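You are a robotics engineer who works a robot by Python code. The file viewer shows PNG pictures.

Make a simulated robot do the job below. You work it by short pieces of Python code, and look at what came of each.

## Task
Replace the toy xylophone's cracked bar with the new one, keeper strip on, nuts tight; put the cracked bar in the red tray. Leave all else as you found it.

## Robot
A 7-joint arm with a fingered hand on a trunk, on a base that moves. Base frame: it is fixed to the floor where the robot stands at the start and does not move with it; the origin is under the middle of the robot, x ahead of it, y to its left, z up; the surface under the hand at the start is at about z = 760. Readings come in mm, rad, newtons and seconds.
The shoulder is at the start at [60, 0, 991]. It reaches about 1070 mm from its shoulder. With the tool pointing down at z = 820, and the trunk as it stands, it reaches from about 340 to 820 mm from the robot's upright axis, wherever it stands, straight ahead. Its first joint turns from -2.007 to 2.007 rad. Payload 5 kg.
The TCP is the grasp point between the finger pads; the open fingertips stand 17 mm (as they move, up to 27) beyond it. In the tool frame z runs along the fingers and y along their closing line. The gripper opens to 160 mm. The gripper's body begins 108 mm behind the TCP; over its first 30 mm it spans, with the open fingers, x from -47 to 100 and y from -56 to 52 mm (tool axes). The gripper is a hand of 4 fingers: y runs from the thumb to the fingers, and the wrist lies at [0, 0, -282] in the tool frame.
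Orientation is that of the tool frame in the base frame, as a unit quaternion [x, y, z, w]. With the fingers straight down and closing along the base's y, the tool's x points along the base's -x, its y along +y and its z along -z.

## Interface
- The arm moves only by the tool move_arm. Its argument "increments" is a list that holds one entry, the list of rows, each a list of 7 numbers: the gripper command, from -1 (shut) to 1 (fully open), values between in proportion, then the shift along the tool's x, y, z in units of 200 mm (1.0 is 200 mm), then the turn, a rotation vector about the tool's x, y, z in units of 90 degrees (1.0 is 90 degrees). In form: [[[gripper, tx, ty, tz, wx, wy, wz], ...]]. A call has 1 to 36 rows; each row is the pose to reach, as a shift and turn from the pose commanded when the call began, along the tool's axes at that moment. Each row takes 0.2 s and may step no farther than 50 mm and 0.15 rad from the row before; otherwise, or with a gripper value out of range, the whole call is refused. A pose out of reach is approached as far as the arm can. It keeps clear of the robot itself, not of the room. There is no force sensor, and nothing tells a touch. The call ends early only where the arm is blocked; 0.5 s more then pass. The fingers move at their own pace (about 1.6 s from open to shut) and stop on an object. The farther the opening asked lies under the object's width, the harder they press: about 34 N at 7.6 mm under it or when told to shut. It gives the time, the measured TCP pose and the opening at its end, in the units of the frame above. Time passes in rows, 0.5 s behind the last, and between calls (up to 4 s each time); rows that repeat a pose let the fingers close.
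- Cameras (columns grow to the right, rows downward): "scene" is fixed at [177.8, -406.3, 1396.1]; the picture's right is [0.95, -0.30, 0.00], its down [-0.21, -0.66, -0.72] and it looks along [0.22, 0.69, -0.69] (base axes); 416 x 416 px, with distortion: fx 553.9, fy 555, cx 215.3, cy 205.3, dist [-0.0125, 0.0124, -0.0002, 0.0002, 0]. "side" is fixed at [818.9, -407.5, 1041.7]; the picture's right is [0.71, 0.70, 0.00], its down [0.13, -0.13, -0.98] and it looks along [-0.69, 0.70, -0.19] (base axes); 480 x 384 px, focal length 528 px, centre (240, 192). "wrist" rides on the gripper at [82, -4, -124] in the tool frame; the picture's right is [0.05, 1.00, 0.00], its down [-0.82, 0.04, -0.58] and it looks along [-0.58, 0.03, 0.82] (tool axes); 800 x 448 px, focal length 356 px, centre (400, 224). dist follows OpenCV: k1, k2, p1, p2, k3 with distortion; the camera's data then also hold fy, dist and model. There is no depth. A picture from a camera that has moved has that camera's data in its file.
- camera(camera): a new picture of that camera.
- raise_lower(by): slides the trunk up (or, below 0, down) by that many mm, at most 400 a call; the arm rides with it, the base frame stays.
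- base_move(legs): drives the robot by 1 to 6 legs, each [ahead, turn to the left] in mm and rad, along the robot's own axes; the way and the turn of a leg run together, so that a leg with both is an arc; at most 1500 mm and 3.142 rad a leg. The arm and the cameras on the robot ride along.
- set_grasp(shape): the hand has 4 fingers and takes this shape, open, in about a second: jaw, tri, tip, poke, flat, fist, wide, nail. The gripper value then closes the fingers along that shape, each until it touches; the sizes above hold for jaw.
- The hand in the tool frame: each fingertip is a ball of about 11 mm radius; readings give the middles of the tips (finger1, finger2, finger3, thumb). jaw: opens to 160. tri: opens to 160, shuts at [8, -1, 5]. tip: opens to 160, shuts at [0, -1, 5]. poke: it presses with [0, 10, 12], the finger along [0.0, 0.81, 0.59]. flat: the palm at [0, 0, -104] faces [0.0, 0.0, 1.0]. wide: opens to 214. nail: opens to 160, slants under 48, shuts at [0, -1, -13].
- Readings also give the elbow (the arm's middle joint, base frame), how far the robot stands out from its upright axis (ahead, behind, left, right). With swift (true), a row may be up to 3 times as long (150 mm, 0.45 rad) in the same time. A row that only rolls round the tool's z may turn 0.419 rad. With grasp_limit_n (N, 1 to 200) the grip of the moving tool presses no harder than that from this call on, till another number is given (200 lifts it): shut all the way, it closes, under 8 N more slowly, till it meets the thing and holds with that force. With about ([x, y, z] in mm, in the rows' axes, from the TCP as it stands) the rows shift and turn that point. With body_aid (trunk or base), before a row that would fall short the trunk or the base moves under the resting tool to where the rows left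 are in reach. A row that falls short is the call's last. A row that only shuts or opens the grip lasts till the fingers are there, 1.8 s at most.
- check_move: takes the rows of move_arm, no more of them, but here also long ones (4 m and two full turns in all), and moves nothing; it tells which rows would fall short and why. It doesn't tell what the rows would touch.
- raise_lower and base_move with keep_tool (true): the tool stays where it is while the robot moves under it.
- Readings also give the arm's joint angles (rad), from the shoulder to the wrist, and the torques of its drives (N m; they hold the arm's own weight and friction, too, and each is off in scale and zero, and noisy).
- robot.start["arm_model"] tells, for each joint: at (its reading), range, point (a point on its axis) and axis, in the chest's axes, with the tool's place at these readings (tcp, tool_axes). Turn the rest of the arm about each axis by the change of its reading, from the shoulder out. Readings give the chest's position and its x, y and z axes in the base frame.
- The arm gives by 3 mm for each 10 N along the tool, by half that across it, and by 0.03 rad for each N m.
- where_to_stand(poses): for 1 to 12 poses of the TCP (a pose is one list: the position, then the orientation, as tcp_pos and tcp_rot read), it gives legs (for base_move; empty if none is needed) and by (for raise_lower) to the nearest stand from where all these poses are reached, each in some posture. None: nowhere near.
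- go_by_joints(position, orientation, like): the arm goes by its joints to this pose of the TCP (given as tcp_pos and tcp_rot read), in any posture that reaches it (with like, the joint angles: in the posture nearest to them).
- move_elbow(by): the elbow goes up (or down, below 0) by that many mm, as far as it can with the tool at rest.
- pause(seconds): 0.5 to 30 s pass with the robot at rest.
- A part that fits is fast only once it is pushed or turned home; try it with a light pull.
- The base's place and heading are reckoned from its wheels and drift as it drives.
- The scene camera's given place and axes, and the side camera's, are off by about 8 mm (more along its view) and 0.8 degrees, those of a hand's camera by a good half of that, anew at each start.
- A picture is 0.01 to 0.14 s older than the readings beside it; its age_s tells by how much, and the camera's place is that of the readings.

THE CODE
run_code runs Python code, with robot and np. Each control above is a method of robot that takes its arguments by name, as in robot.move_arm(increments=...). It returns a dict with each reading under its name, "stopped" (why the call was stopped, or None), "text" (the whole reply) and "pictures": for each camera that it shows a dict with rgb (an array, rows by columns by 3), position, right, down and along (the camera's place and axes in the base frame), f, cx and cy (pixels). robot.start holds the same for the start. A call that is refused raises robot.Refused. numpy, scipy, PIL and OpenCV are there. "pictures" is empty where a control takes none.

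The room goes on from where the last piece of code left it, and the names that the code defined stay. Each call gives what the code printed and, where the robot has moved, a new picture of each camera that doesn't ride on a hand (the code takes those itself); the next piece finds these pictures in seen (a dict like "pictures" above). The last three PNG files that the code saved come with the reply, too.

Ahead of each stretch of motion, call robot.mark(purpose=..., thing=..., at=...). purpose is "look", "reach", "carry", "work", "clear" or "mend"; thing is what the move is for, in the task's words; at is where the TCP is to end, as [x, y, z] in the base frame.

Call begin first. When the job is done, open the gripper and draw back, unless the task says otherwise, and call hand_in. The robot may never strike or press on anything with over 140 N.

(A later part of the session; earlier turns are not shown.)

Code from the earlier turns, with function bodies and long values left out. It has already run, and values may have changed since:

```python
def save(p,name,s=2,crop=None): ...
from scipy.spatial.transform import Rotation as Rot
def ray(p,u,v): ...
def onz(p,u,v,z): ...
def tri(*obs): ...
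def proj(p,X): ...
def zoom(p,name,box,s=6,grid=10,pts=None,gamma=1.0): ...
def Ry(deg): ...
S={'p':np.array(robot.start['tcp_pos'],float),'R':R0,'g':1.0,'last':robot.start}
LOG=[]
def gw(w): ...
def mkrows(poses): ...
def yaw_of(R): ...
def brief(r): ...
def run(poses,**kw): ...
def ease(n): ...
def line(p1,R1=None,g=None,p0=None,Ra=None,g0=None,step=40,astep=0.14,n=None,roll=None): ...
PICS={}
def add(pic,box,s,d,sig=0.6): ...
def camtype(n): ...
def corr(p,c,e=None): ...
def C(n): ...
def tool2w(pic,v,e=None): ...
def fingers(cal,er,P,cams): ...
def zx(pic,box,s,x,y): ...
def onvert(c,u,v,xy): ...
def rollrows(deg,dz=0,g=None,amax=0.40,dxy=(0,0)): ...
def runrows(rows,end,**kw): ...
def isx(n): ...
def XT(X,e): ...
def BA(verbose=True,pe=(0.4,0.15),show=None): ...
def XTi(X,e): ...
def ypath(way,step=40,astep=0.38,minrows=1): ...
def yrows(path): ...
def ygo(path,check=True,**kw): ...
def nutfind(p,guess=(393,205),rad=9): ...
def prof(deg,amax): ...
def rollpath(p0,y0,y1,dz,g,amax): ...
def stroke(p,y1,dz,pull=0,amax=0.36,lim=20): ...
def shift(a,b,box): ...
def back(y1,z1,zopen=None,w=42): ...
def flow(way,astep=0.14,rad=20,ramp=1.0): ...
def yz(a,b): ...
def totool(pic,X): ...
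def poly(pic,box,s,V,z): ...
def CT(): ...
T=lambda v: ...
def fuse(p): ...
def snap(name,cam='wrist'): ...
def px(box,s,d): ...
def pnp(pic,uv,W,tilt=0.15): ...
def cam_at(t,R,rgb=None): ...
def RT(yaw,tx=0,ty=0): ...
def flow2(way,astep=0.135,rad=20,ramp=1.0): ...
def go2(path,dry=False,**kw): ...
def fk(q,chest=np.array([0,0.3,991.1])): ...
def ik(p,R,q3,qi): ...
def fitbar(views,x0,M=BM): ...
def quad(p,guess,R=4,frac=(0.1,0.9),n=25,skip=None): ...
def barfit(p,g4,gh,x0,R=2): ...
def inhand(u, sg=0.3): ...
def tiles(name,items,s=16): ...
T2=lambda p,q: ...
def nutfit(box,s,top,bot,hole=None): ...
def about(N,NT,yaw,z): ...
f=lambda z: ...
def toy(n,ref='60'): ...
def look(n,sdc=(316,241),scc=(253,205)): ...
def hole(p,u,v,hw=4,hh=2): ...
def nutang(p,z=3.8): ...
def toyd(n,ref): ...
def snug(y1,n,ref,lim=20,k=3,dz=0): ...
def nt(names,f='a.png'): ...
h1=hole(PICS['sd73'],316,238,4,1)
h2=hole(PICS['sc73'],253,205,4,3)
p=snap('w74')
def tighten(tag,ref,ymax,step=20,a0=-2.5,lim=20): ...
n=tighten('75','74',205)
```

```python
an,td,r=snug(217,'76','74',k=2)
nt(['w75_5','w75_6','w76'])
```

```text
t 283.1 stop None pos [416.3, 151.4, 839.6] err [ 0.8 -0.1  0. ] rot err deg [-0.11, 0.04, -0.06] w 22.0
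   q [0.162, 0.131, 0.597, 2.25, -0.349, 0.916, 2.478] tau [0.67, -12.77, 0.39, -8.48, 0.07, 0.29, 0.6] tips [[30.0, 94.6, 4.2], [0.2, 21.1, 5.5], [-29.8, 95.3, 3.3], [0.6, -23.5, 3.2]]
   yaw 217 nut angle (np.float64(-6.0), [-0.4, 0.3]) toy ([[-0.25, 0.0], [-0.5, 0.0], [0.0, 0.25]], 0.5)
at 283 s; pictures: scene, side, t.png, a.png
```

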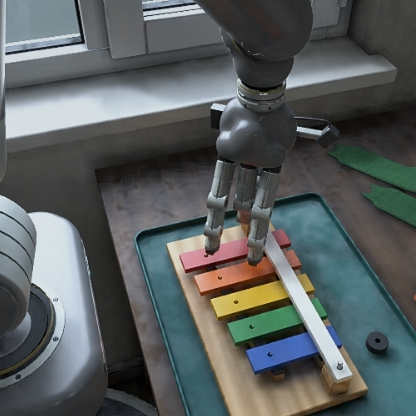

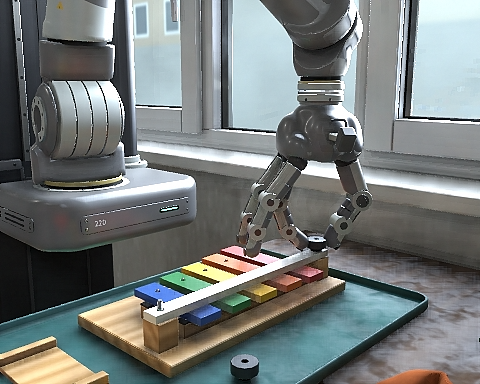

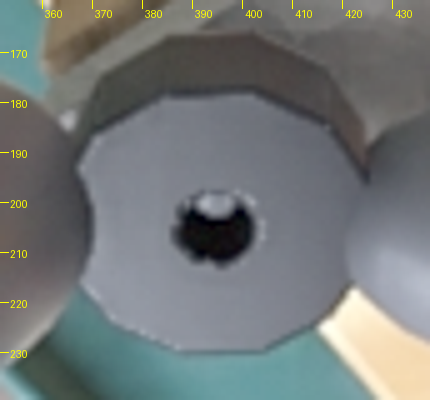

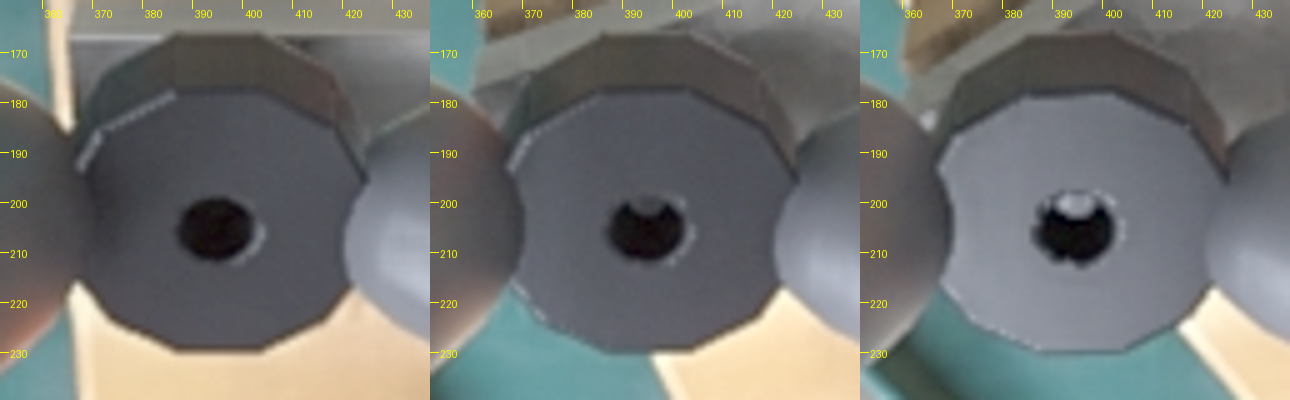

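```python
an,td,r=snug(232,'77','74',k=2)
nt(['w75_6','w76','w77'])
```

```text
t 284.1 stop None pos [417.0, 152.7, 838.0] err [ 1.5  1.2 -1.6] rot err deg [-0.1, 0.05, -0.41] w 22.0
   q [0.133, 0.129, 0.564, 2.246, -0.34, 0.92, 2.726] tau [0.05, -12.57, 0.69, -9.15, 0.28, 0.39, 0.79] tips [[30.0, 94.6, 4.2], [0.2, 21.1, 5.5], [-29.8, 95.3, 3.3], [0.6, -23.5, 3.2]]
   yaw 232 nut angle (np.float64(-7.0), [0.5, 0.0]) toy ([[0.0, 0.0], [-0.75, 0.0], [0.0, 0.5]], 0.75)
at 284 s; pictures: scene, side, t.png, a.png
```

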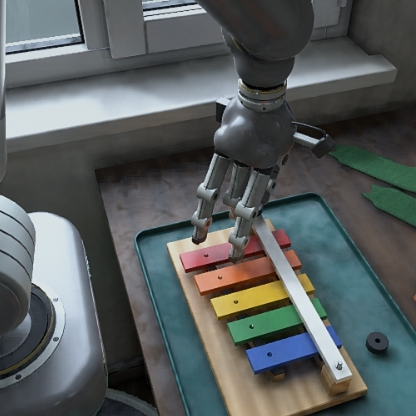

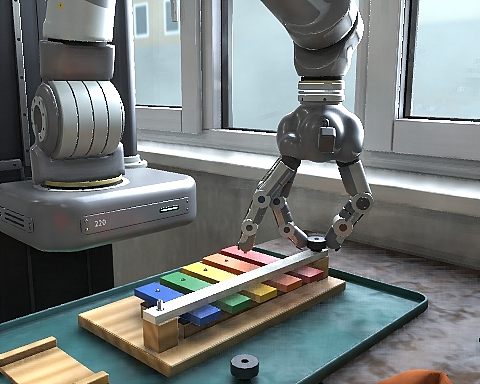

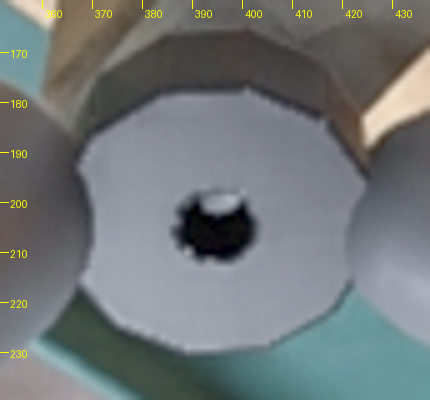

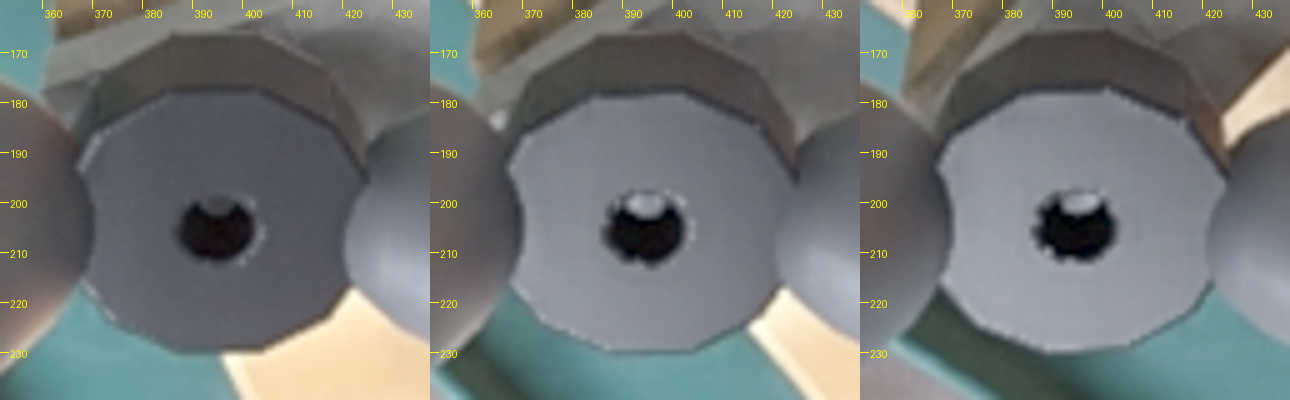

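```python
an,td,r=snug(244,'78','74',k=2)
nt(['w22','w77','w78'])
```

```text
t 284.9 stop None pos [416.7, 152.3, 837.8] err [ 1.2  0.8 -1.8] rot err deg [-0.1, 0.06, -0.5] w 22.1
   q [0.176, 0.134, 0.611, 2.246, -0.354, 0.923, 2.944] tau [0.47, -11.97, 0.29, -7.87, 0.19, 0.68, 0.8] tips [[30.0, 94.6, 4.2], [0.2, 21.1, 5.5], [-29.8, 95.3, 3.3], [0.6, -23.5, 3.2]]
   yaw 244 nut angle (np.float64(-8.8), [0.2, 0.3]) toy ([[-0.25, -0.25], [-1.75, 0.0], [0.0, 2.25]], 2.25)
at 285 s; pictures: scene, side, t.png, a.png
```

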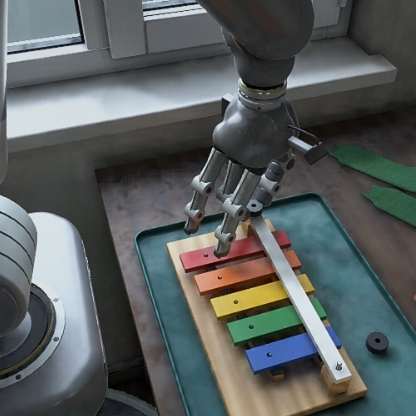

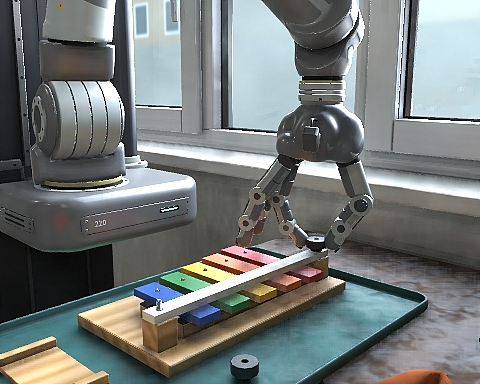

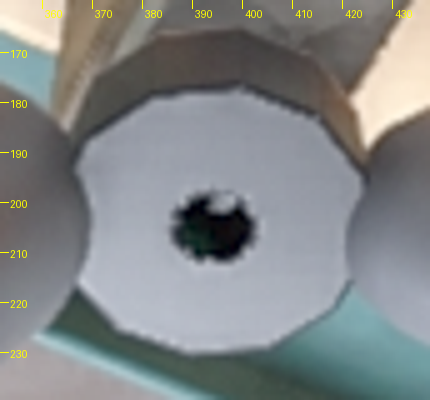

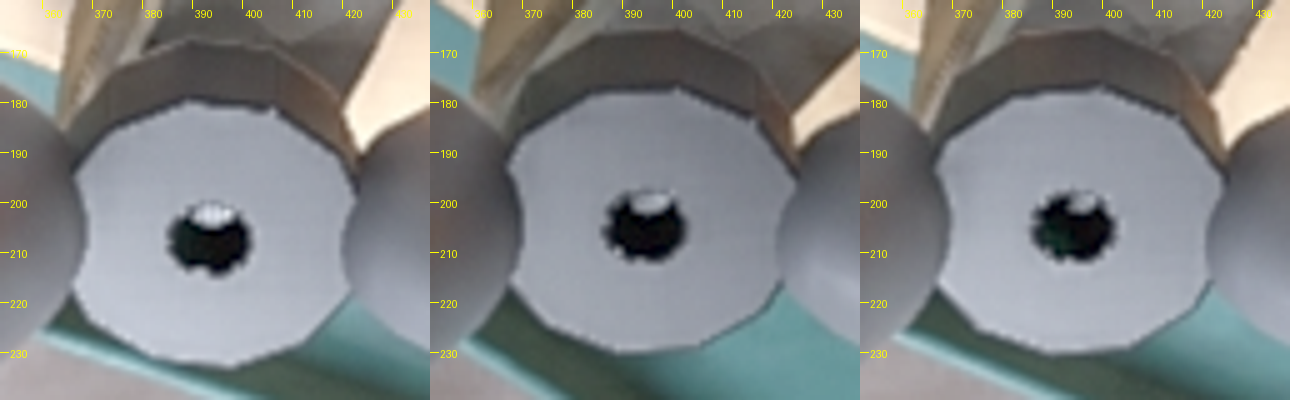

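```python
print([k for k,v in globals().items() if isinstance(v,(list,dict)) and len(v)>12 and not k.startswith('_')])
for k in ['w21','w22','w23','w24','w25','w11','w12','w13','w14','w15','w16','w17']:
    if k in PICS:
        q=PICS[k];R=q['cR'].as_matrix();print(k,q['cp'],'yaw',round(np.degrees(np.arctan2(R[0,1],R[1,1])),1),nutang(q) if q['cp'][2]<850 else '')
h1=hole(PICS['sd78'],316,238,4,1);h2=hole(PICS['sc78'],253,205,4,3);print(h1.round(2).tolist(),h2.round(2).tolist(),T2(h1,h2)[0].round(2).tolist())
tiles('a.png',[(PICS['w22'],(393,207),12,11),(PICS['w77'],(394,205),12,11),(PICS['w78'],(394,205),12,11)],s=18)
tiles('b.png',[(PICS['sd21'],(316,243),14,14),(PICS['sd77'],(316,243),14,14),(PICS['sd78'],(316,243),14,14)],s=16)
```

```text
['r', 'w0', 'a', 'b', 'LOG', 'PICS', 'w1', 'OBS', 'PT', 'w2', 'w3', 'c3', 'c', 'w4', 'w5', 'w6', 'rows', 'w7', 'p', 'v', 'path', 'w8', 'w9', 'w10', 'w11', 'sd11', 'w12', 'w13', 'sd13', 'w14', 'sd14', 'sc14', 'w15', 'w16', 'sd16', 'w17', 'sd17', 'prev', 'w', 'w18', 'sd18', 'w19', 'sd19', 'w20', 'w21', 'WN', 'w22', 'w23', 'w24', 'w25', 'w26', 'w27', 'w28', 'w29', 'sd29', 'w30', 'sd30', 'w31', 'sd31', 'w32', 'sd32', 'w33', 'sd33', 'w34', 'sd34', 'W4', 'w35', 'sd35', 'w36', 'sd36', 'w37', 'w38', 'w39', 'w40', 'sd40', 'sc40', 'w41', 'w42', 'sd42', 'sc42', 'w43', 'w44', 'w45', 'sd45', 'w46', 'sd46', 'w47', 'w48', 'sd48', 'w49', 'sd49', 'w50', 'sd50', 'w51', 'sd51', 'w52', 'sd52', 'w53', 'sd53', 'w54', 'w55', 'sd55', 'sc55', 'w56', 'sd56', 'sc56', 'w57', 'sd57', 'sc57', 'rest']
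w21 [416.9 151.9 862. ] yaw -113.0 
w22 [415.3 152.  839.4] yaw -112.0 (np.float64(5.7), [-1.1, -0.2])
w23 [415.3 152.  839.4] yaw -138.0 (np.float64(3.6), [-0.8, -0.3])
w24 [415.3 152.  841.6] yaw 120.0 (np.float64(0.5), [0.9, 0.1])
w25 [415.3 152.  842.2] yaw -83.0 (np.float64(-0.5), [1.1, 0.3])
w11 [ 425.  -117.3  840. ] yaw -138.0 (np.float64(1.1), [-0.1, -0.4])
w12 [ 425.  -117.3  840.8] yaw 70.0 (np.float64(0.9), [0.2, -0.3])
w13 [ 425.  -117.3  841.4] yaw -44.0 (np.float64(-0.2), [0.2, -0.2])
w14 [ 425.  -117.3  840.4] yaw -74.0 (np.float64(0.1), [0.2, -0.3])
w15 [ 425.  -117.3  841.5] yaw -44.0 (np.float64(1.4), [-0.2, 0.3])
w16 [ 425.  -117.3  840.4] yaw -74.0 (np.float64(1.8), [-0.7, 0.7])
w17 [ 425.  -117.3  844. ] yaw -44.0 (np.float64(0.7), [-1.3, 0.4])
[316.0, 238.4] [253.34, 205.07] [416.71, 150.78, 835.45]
at 285 s; pictures: a.png, t.png, b.png
```

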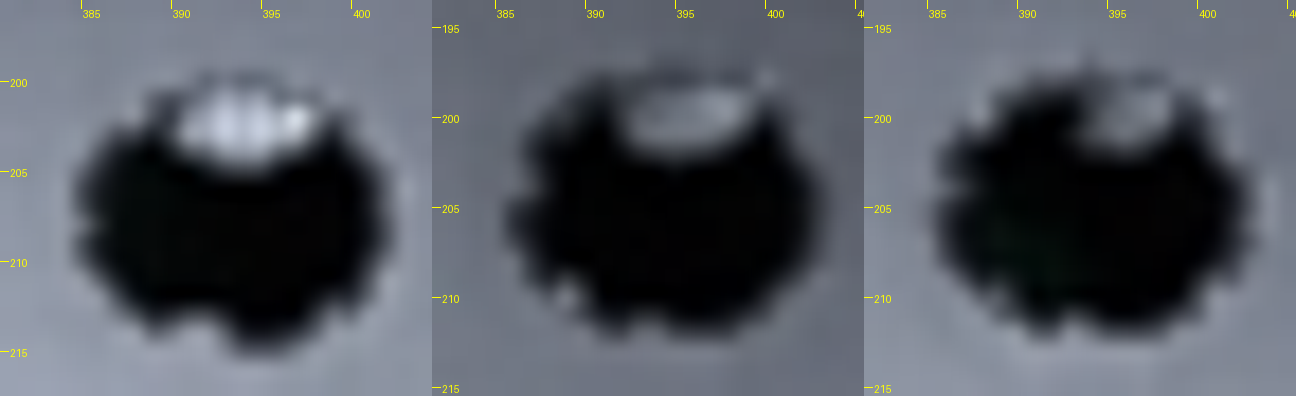

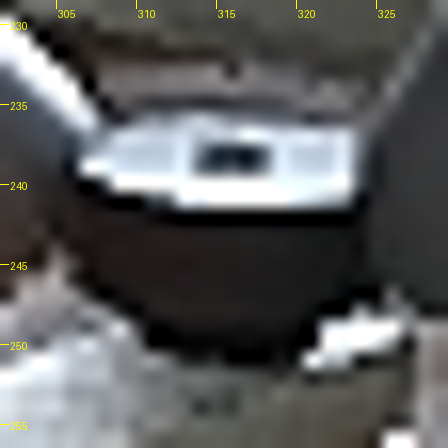

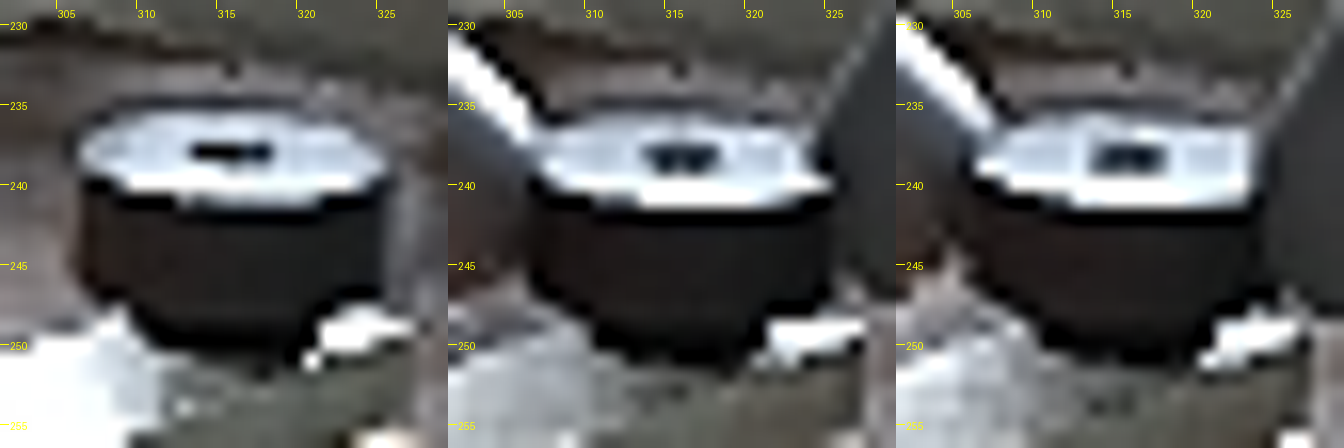

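```python
print(len(LOG),type(LOG[0]))
e=LOG[0]
print(e.keys() if isinstance(e,dict) else e)
for e in LOG:
    r_=e if isinstance(e,dict) else e[-1]
    try:
        if r_['t']<135 or r_['t']>264:
            R=Rot.from_quat(r_['tcp_rot']).as_matrix()
            print(r_['t'],r_['tcp_pos'],round(np.degrees(np.arctan2(R[0,1],R[1,1]))),'w',r_['gripper_width'],'q7',r_['joint angles'][6],'tau7',r_['joint torques'][6])
    except Exception as ex: print(ex);break
```

```text
98 <class 'tuple'>
(array([450., -30., 990.]), Rotation.from_matrix(array([[-0.,  1.,  0.],
                            [ 1.,  0.,  0.],
                            [ 0.,  0., -1.]])), {'stopped': None, 'text': "t: 3.4\ntcp_pos: [449.1, -29.5, 990.1]\ntcp_rot: [0.706, 0.708, 0.002, 0.0]\ngripper_width: 159.8\nshape: jaw\nfingertips: [[29.5, 90.0, 6.6], [-0.2, 89.2, 7.8], [-30.5, 90.2, 6.3], [-0.2, -92.3, 4.3]]\njoint angles: [0.091, -0.075, 0.01, 2.023, -0.4, 1.41, -0.483]\njoint torques: [0.24, -10.46, 0.08, -10.3, -0.07, 0.15, 0.47]\nelbow: [69.7, 0.7, 1382.7]\njoints allow a turn about the tool's z of: [3.491, -2.443]\ntrunk travel left (down, up): [-600.0, 390.0]\nrobot x, y, heading: [1.2, 6.1, -0.002]\nstands out: [552.0, 302.0, 345.0, 345.0]\nchest position: [-0.4, 0.3, 991.1]\nchest axes: [[1.0, 0.0, 0.0001], [0.0, 1.0, -0.0001], [-0.0001, 0.0001, 1.0]]", 't': 3.4, 'tcp_pos': [449.1, -29.5, 990.1], 'tcp_rot': [0.706, 0.708, 0.002, 0.0], 'gripper_width': 159.8, 'shape': 'jaw', 'fingertips': [[29.5, 90.0, 6.6], [-0.2, 89.2, 7.8], [-30.5, 90.2, 6.3], [-0.2, -92.3, 4.3]], 'joint angles': [0.091, -0.075, 0.01, 2.023, -0.4, 1.41, -0.483], 'joint torques': [0.24, -10.46, 0.08, -10.3, -0.07, 0.15, 0.47], 'elbow': [69.7, 0.7, 1382.7], "joints allow a turn about the tool's z of": [3.491, -2.443], 'trunk travel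 left (down, up)': [-600.0, 390.0], 'robot x, y, heading': [1.2, 6.1, -0.002], 'stands out': [552.0, 302.0, 345.0, 345.0], 'chest position': [-0.4, 0.3, 991.1], 'chest axes': [[1.0, 0.0, 0.0001], [0.0, 1.0, -0.0001], [-0.0001, 0.0001, 1.0]]})
3.4 [449.1, -29.5, 990.1] 90 w 159.8 q7 -0.483 tau7 0.47
8.0 [431.2, -94.7, 924.5] -175 w 106.6 q7 1.079 tau7 0.46
12.0 [425.9, -117.8, 864.7] -72 w 49.4 q7 2.868 tau7 0.46
14.4 [425.8, -116.0, 835.9] -72 w 21.9 q7 2.887 tau7 0.51
15.8 [426.3, -116.4, 836.1] -96 w 21.8 q7 2.475 tau7 0.53
20.3 [426.1, -117.3, 838.4] -44 w 0.0 q7 -2.848 tau7 0.54
25.4 [388.8, -119.7, 858.8] -69 w 44.7 q7 2.896 tau7 0.46
27.7 [387.6, -121.8, 839.4] -69 w 22.7 q7 2.913 tau7 0.5
29.4 [424.8, -116.3, 839.5] -69 w 22.6 q7 2.96 tau7 0.53
31.0 [424.0, -117.8, 839.7] -138 w 22.6 q7 1.768 tau7 0.47
34.0 [426.0, -117.4, 840.2] 70 w 22.6 q7 -0.869 tau7 0.52
36.2 [424.2, -117.4, 840.1] -44 w 22.6 q7 -2.827 tau7 0.46
41.6 [425.5, -116.2, 839.5] -74 w 42.0 q7 2.885 tau7 0.53
46.3 [425.1, -116.8, 840.5] -44 w 22.1 q7 -2.82 tau7 0.49
51.1 [425.1, -117.1, 840.2] -74 w 41.7 q7 2.873 tau7 0.48
56.3 [424.6, -117.6, 842.2] -44 w 23.1 q7 -2.84 tau7 0.52
61.2 [424.4, -117.0, 839.9] -74 w 41.3 q7 2.88 tau7 0.46
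66.2 [424.9, -117.4, 842.4] -44 w 22.8 q7 -2.838 tau7 0.51
71.2 [425.1, -117.0, 842.2] -74 w 40.6 q7 2.873 tau7 0.48
76.2 [426.5, -117.5, 843.7] -44 w 22.8 q7 -2.834 tau7 0.52
76.9 [425.4, -117.4, 847.1] -44 w 22.8 q7 -2.841 tau7 0.52
79.5 [506.6, -76.6, 782.8] 1 w 22.8 q7 -1.731 tau7 0.55
81.2 [506.6, -77.7, 780.8] 1 w 42.1 q7 -1.726 tau7 0.54
84.9 [417.9, 153.4, 861.1] -113 w 45.6 q7 2.92 tau7 0.49
87.2 [415.3, 151.3, 838.0] -112 w 23.0 q7 2.976 tau7 0.49
88.5 [415.6, 151.5, 838.1] -138 w 22.6 q7 2.532 tau7 0.48
92.7 [415.5, 152.6, 840.5] 120 w 21.9 q7 0.778 tau7 0.5
95.5 [414.9, 151.7, 841.3] -83 w 21.4 q7 -2.606 tau7 0.52
100.2 [414.2, 152.5, 839.5] -113 w 40.9 q7 2.96 tau7 0.54
105.9 [415.6, 152.6, 840.5] -83 w 23.0 q7 -2.618 tau7 0.48
110.6 [415.9, 152.4, 841.0] -113 w 41.1 q7 2.951 tau7 0.49
115.4 [414.8, 152.0, 841.7] -83 w 21.8 q7 -2.616 tau7 0.45
120.8 [416.1, 150.9, 840.8] -113 w 42.2 q7 2.946 tau7 0.51
125.8 [415.4, 151.4, 840.1] -83 w 24.0 q7 -2.62 tau7 0.52
130.5 [414.9, 151.7, 842.5] -112 w 43.0 q7 2.955 tau7 0.44
267.7 [416.3, 151.8, 838.9] 157 w 20.9 q7 1.461 tau7 0.48
268.7 [416.0, 151.9, 839.0] -173 w 20.9 q7 1.988 tau7 0.51
269.7 [415.8, 151.8, 838.9] -143 w 20.9 q7 2.485 tau7 0.48
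270.7 [415.7, 151.4, 840.4] -113 w 20.9 q7 3.002 tau7 0.48
274.5 [413.8, 150.8, 840.3] 37 w 39.5 q7 -0.499 tau7 0.52
277.0 [415.0, 152.7, 839.9] 62 w 22.0 q7 -0.098 tau7 0.48
277.8 [415.3, 152.3, 839.7] 82 w 22.0 q7 0.222 tau7 0.5
278.5 [415.2, 152.3, 839.7] 102 w 22.0 q7 0.55 tau7 0.54
279.2 [415.1, 152.5, 839.6] 122 w 22.0 q7 0.885 tau7 0.51
279.9 [415.1, 152.7, 839.5] 142 w 22.0 q7 1.215 tau7 0.51
280.6 [415.2, 152.8, 839.5] 162 w 22.0 q7 1.555 tau7 0.56
281.3 [415.3, 152.8, 839.5] -178 w 22.0 q7 1.885 tau7 0.52
282.2 [416.1, 151.5, 839.6] -158 w 22.0 q7 2.231 tau7 0.61
283.1 [416.3, 151.4, 839.6] -143 w 22.0 q7 2.478 tau7 0.6
284.1 [417.0, 152.7, 838.0] -128 w 22.0 q7 2.726 tau7 0.79
284.9 [416.7, 152.3, 837.8] -116 w 22.1 q7 2.944 tau7 0.8
at 285 s; pictures: none, as the robot has not moved
```

```python
print(S['last']["joints allow a turn about the tool's z of"])
print([j['range'] for j in robot.start['arm_model']['joints']] if 'joints' in robot.start['arm_model'] else robot.start['arm_model'])
path=[(S['p'],244+6*i,-1.0) for i in range(1,5)]
print(robot.check_move(increments=[yrows(path)])['text'])
snap('sd79','side');snap('sc79','scene');p=snap('w79');print(toyd('79','74'),nutang(p))
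```

```text
[0.0, -6.283]
{'at': [-0.00611, 0.15917, 0.15848, 1.73084, -0.4578, 1.48842, -1.83155], 'range': [[-1.95477, 1.95477], [-0.31416, 2.70526], [-2.56563, 2.56563], [0.03491, 2.56563], [-2.86234, 2.86234], [-2.86234, 2.86234], [-3.00197, 3.00197]], 'point': [[60.0, -0.1, -99.9], [60.0, -0.1, 0.1], [78.4, 0.0, 114.7], [159.8, 6.8, 375.9], [289.9, 28.2, 374.2], [540.2, 71.3, 290.8], [540.2, 71.4, 220.8]], 'axis': [[0.0, 0.0001, -1.0], [-0.0062, 1.0, 0.0001], [0.1585, 0.0009, 0.9874], [-0.1619, 0.9865, 0.0251], [0.9363, 0.1616, -0.3119], [0.2233, 0.8367, -0.5], [0.0, 0.0002, -1.0]], 'slides': [False, False, False, False, False, False, False], 'tcp': [540.2, 71.4, 9.1], 'tool_axes': [[-1.0, 0.0, 0.0], [0.0, 1.0, 0.0002], [0.0, 0.0002, -1.0]]}
every row is in reach
fingertips at the last pose, as now bent (base frame): [[323.0, 118.0, 835.0], [394.0, 151.0, 833.0], [319.0, 178.0, 835.0], [438.0, 152.0, 835.0]]
([[-0.25, -0.25], [-1.75, 0.0], [0.0, 2.25]], 2.25) (np.float64(-8.9), [0.2, 0.3])
at 285 s; pictures: scene, side
```

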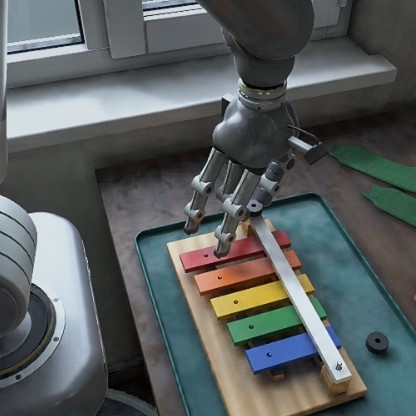

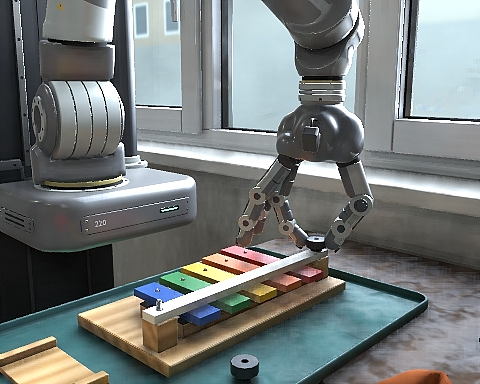

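```python
an,td,r=snug(252,'80','74',k=2)
nt(['w77','w78','w80'])
```

```text
t 286.0 stop None pos [415.3, 152.7, 839.1] err [-0.2  1.2 -0.5] rot err deg [-0.25, 0.04, -0.14] w 22.1
   q [-0.251, 0.11, 0.161, 2.248, -0.267, 0.92, 3.011] tau [1.61, -13.38, -1.22, -7.24, -0.42, 0.61, 0.63] tips [[30.0, 94.6, 4.2], [0.2, 21.1, 5.5], [-29.8, 95.3, 3.3], [0.6, -23.5, 3.2]]
   yaw 252 nut angle (np.float64(-14.4), [2.9, -0.1]) toy ([[-2.0, 0.0], [-3.75, 0.0], [0.0, 4.75]], 4.75)
at 286 s; pictures: scene, side, t.png, a.png
```

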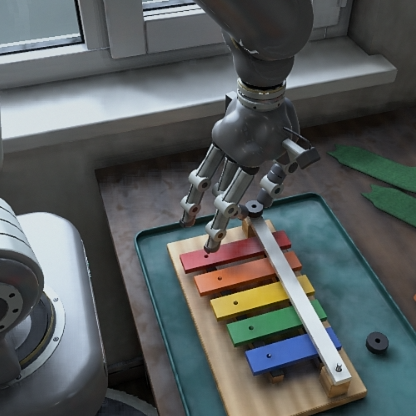

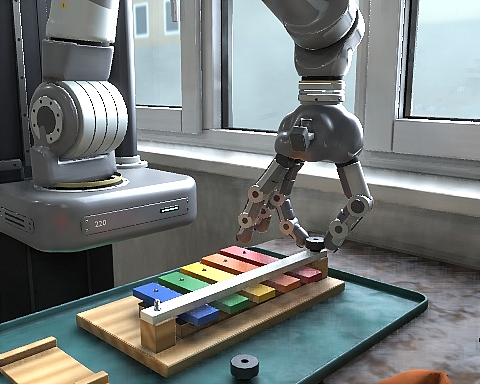

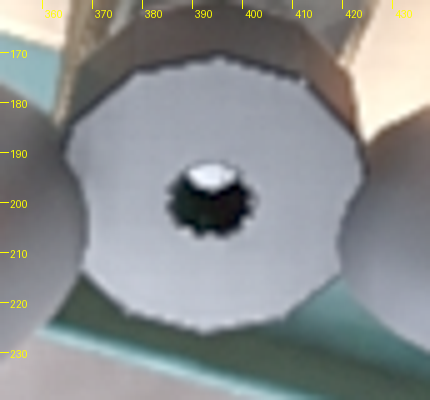

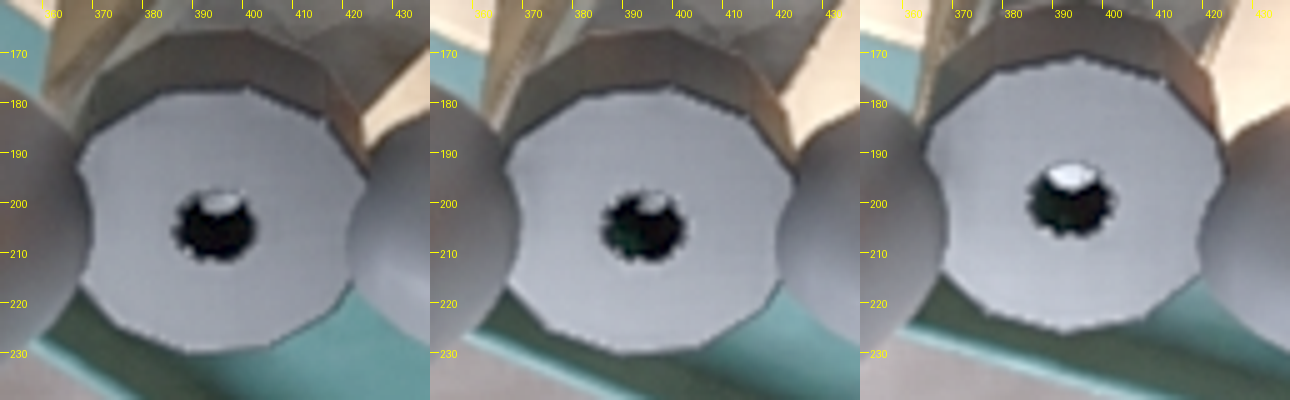

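```python
robot.mark(purpose='clear',thing='far nut',at=[415.5,151.5,865])
p0=S['p'].copy();y0=S['yaw']
r=ygo([(p0,y0,gw(42)),(p0+[0,0,6],y0-3,gw(42)),(p0+[0,0,18],y0-10,gw(42))])
robot.mark(purpose='reach',thing='near nut',at=[505.4,-78.6,783.8])
path=flow([((425,135,880),205,gw(42),40),((503,-60,872),15,gw(38),40),((505.4,-78.6,812),1.8,gw(35),22)],astep=0.3,rad=25)
print(len(path))
r=ygo(path,swift=True) if False else None
t=robot.check_move(increments=[yrows(path)])['text'];print(t)
for q in path: print(q[0].round(0),round(q[1]))
```

```text
t 288.6 stop None pos [416.1, 150.3, 856.8] err [ 0.6 -1.2 -0.8] rot err deg [-0.16, -0.04, -0.15] w 42.8
   q [-0.239, 0.079, 0.169, 2.229, -0.281, 0.976, 2.813] tau [0.72, -12.46, -0.08, -8.26, -0.01, 0.26, 0.48] tips [[29.7, 119.6, -10.1], [-0.2, 30.9, 5.7], [-30.0, 124.8, -15.1], [0.0, -34.1, 4.4]]
17
every row is in reach
fingertips at the last pose, as now bent (base frame): [[479.0, 41.0, 821.0], [506.0, -47.0, 805.0], [539.0, 46.0, 826.0], [504.0, -112.0, 807.0]]
[418. 148. 863.] 234
[422. 140. 872.] 217
[427. 129. 879.] 200
[434. 113. 879.] 184
[441.  96. 878.] 167
[447.  79. 878.] 150
[454.  62. 877.] 134
[461.  45. 876.] 117
[468.  27. 876.] 100
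[475.  10. 875.] 84
[482.  -7. 874.] 67
[489. -24. 873.] 50
[495. -41. 873.] 33
[502. -59. 864.] 17
[504. -69. 843.] 9
[505. -75. 822.] 4
[505. -79. 812.] 2
at 289 s; pictures: scene, side
```

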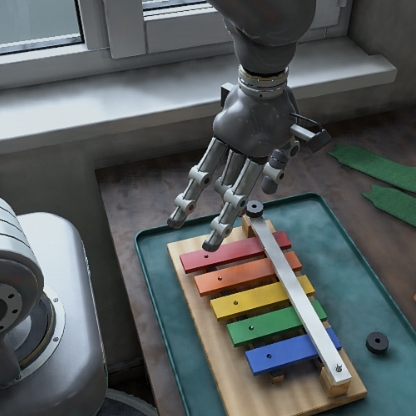

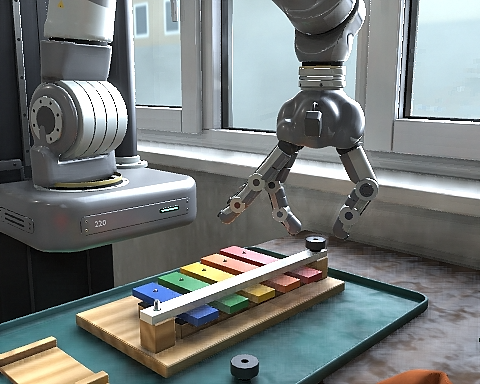

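```python
r=ygo(path,swift=True)
p=snap('w81');snap('sd81','side');snap('sc81','scene')
print(p['tcp'],np.degrees((p['rot']*p['cR'].inv()).as_rotvec()))
g=proj(C('w81'),[505.4,-78.6,779.5]);h,_=nutfind(p,g);print(g,h,onz(C('w81'),*h,779.5))
zoom(p,'a.png',(290,100,500,260),5,grid=10,gamma=0.8,pts=[h])
h1=hole(PICS['sd81'],315,238,4,1);h2=hole(PICS['sc81'],253,206,4,3);print(h1.round(2).tolist(),h2.round(2).tolist(),T2(h1,h2)[0].round(2).tolist())
tiles('b.png',[(PICS['sd81'],(157,307),16,16),(PICS['sc81'],(337,368),16,16)],s=18)
```

```text
t 292.3 stop None pos [507.0, -77.1, 811.7] err [ 1.6  1.5 -0.3] rot err deg [-0.0, -0.11, -0.08] w 35.1
   q [0.321, 0.304, 0.168, 2.075, -0.307, 0.895, -1.887] tau [0.95, -16.81, 0.61, -7.77, -0.02, 0.21, 0.57] tips [[30.0, 124.3, -15.1], [-0.2, 28.7, 6.9], [-29.7, 122.0, -12.0], [-0.4, -30.2, 3.9]]
[506.3 -77.8 811.4] [ 0. -0.  0.]
[392.9 173.4] [391. 173.] [505.2 -79.5 779.5]
[316.98, 238.0] [253.75, 205.8] [417.57, 150.57, 835.4]
at 292 s; pictures: scene, side, a.png, t.png, b.png
```

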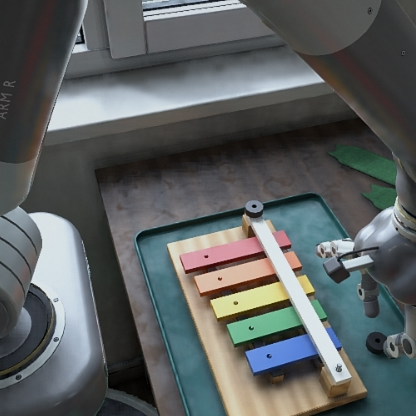

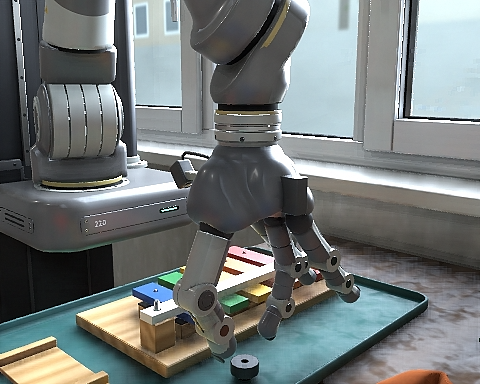

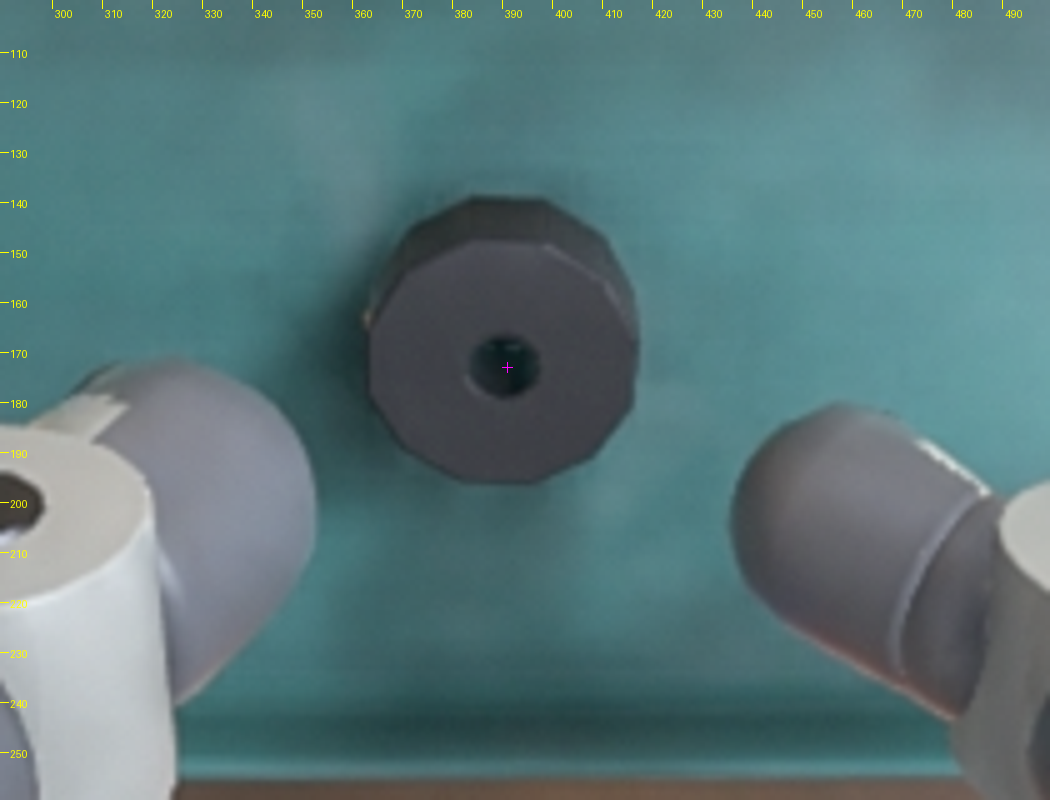

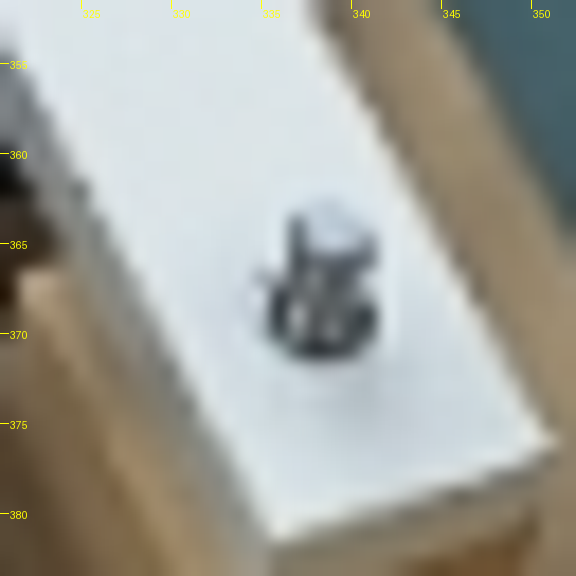

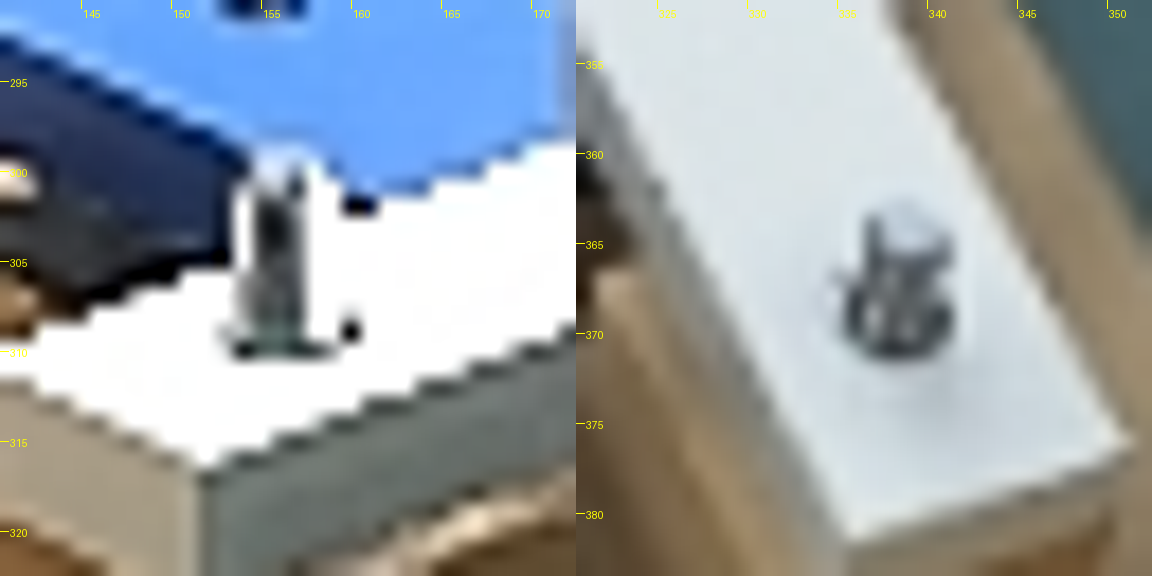

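```python
print('near stud',T2((156.2,299.4),(338.9,364.0)),T2((156.4,308.9),(338.3,368.6)))
r=ygo([((505.0,-79.3,803),1.8,gw(35)),((504.8,-79.7,793),1.8,gw(35)),((504.8,-79.7,786.5),1.8,gw(35)),((504.8,-79.7,783.8),1.8,gw(35))])
p=snap('w82');print(p['tcp'],nutfind(p),nutang(p))
zoom(p,'a.png',(300,130,500,280),5,grid=10,gamma=0.7,pts=[(393.5,206)])
```

```text
near stud (array([ 421.9, -120.5,  829.6]), [0.2, 0.2]) (array([ 422.6, -121. ,  819.9]), [0.3, 0.3])
t 293.4 stop None pos [504.8, -80.0, 782.6] err [ 0.  -0.3 -1.2] rot err deg [-0.0, -0.11, -0.08] w 35.8
   q [0.319, 0.353, 0.162, 2.096, -0.298, 0.813, -1.855] tau [0.71, -18.23, 0.5, -6.72, 0.11, 0.11, 0.51] tips [[30.0, 124.3, -15.1], [-0.2, 28.7, 6.9], [-29.7, 122.0, -12.0], [-0.4, -30.2, 3.9]]
[505.  -79.7 783. ] (array([395., 207.]), np.uint64(135)) (np.float64(-0.5), [-0.8, -0.1])
at 293 s; pictures: scene, side, a.png
```

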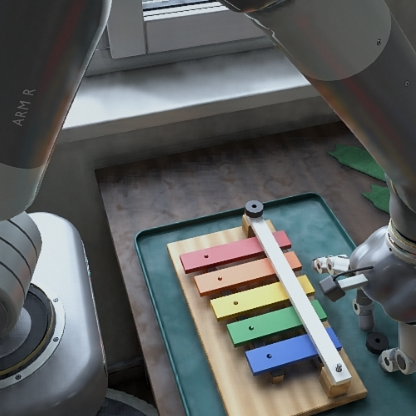

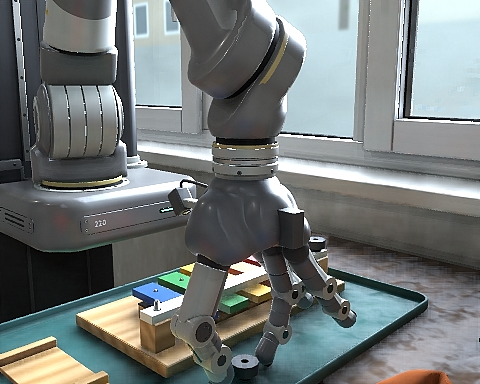

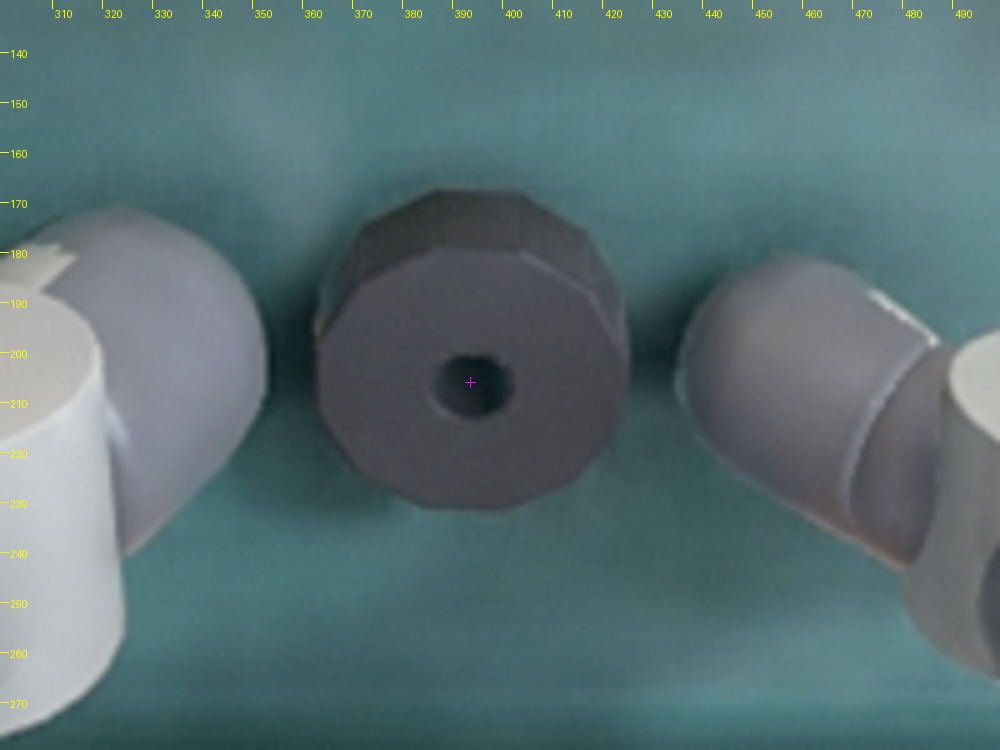

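```python
p0=S['p'].copy()
r=ygo([(p0,1.8,-1.0)]*3,grasp_limit_n=20)
p=snap('w83');print(p['tcp'],nutfind(p),nutang(p))
zoom(p,'a.png',(300,130,500,280),5,grid=10,gamma=0.7,pts=[(393.5,206)])
```

```text
t 295.1 stop None pos [504.7, -80.1, 782.8] err [-0.1 -0.4 -1. ] rot err deg [-0.0, -0.11, -0.08] w 22.7
   q [0.319, 0.353, 0.162, 2.096, -0.298, 0.813, -1.855] tau [0.55, -17.89, 0.69, -7.11, 0.05, 0.19, 0.5] tips [[30.1, 103.7, -0.2], [-0.1, 19.5, 6.5], [-29.6, 105.0, 0.2], [-0.2, -23.9, 3.5]]
[505.  -79.7 783.1] (array([394.5, 208. ]), np.uint64(133)) (np.float64(-1.5), [-1.5, -0.7])
at 295 s; pictures: scene, side, a.png
```

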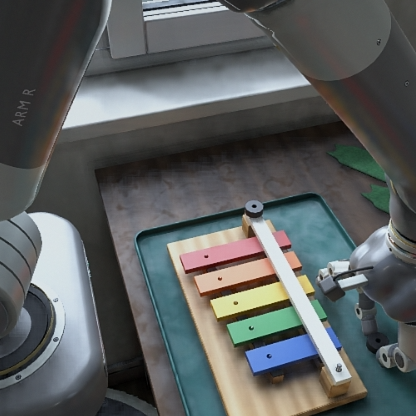

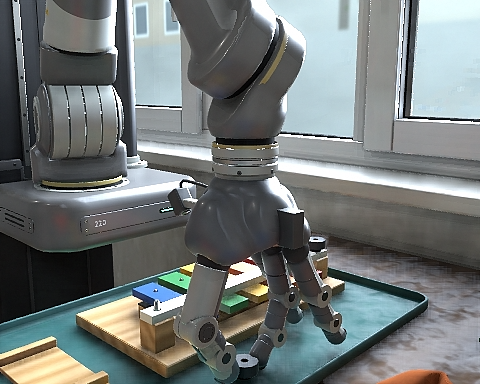

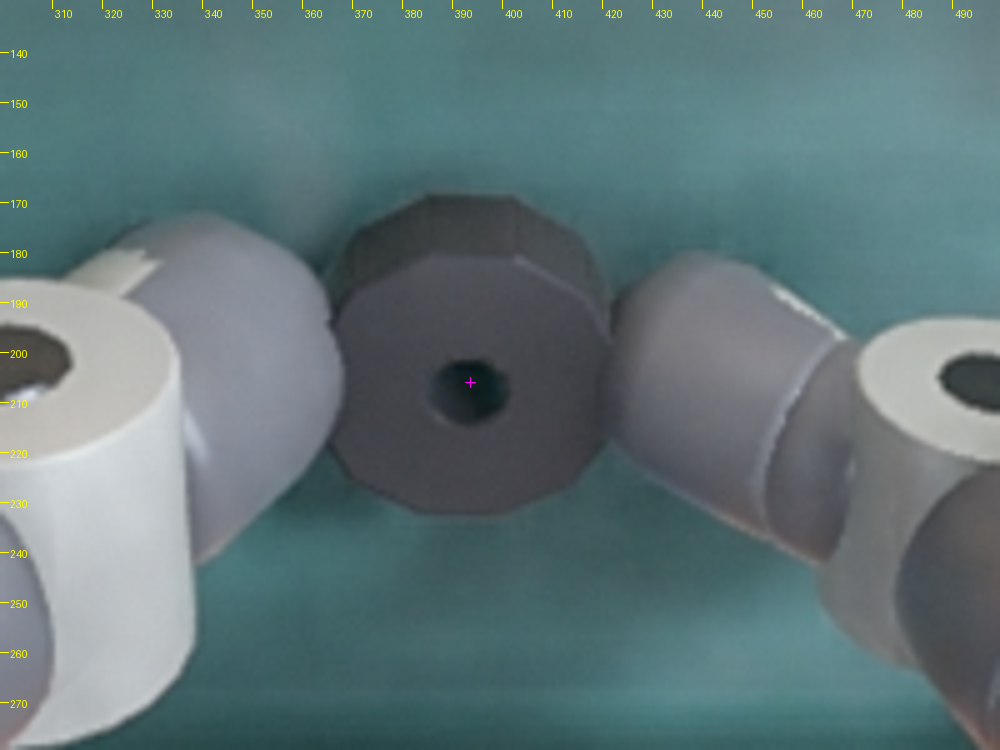

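```python
robot.mark(purpose='carry',thing='near nut',at=[422,-120.7,843])
path=flow([((504.8,-79.7,797),1.8,-1,7),((494,-85,864),-3,-1,22),((422.5,-120.0,864),-44,-1,28)],rad=18)
r=ygo(path)
p=snap('w84');print(p['tcp'],np.degrees((p['rot']*p['cR'].inv()).as_rotvec()),nutfind(p));snap('sd84','side');snap('sc84','scene')
zoom(p,'a.png',(354,146,434,238),11,grid=5,gamma=0.7)
tiles('b.png',[(PICS['sd84'],(157,285),24,32),(PICS['sc84'],(342,355),24,32)],s=13)
```

```text
t 297.8 stop None pos [423.5, -119.9, 861.6] err [ 1.   0.1 -2.4] rot err deg [-0.11, -0.04, 0.21] w 22.7
   q [0.508, 0.061, 0.192, 2.234, -0.278, 0.993, -2.908] tau [-0.04, -11.92, -0.06, -8.37, -0.05, 0.32, 0.52] tips [[30.4, 93.5, 5.4], [-0.1, 19.5, 6.5], [-30.1, 105.8, 0.1], [-0.2, -23.9, 3.5]]
[ 423.2 -119.7  862.5] [ 0.1  0.  -0.1] (array([393.5, 208. ]), np.uint64(163))
at 298 s; pictures: scene, side, a.png, t.png, b.png
```

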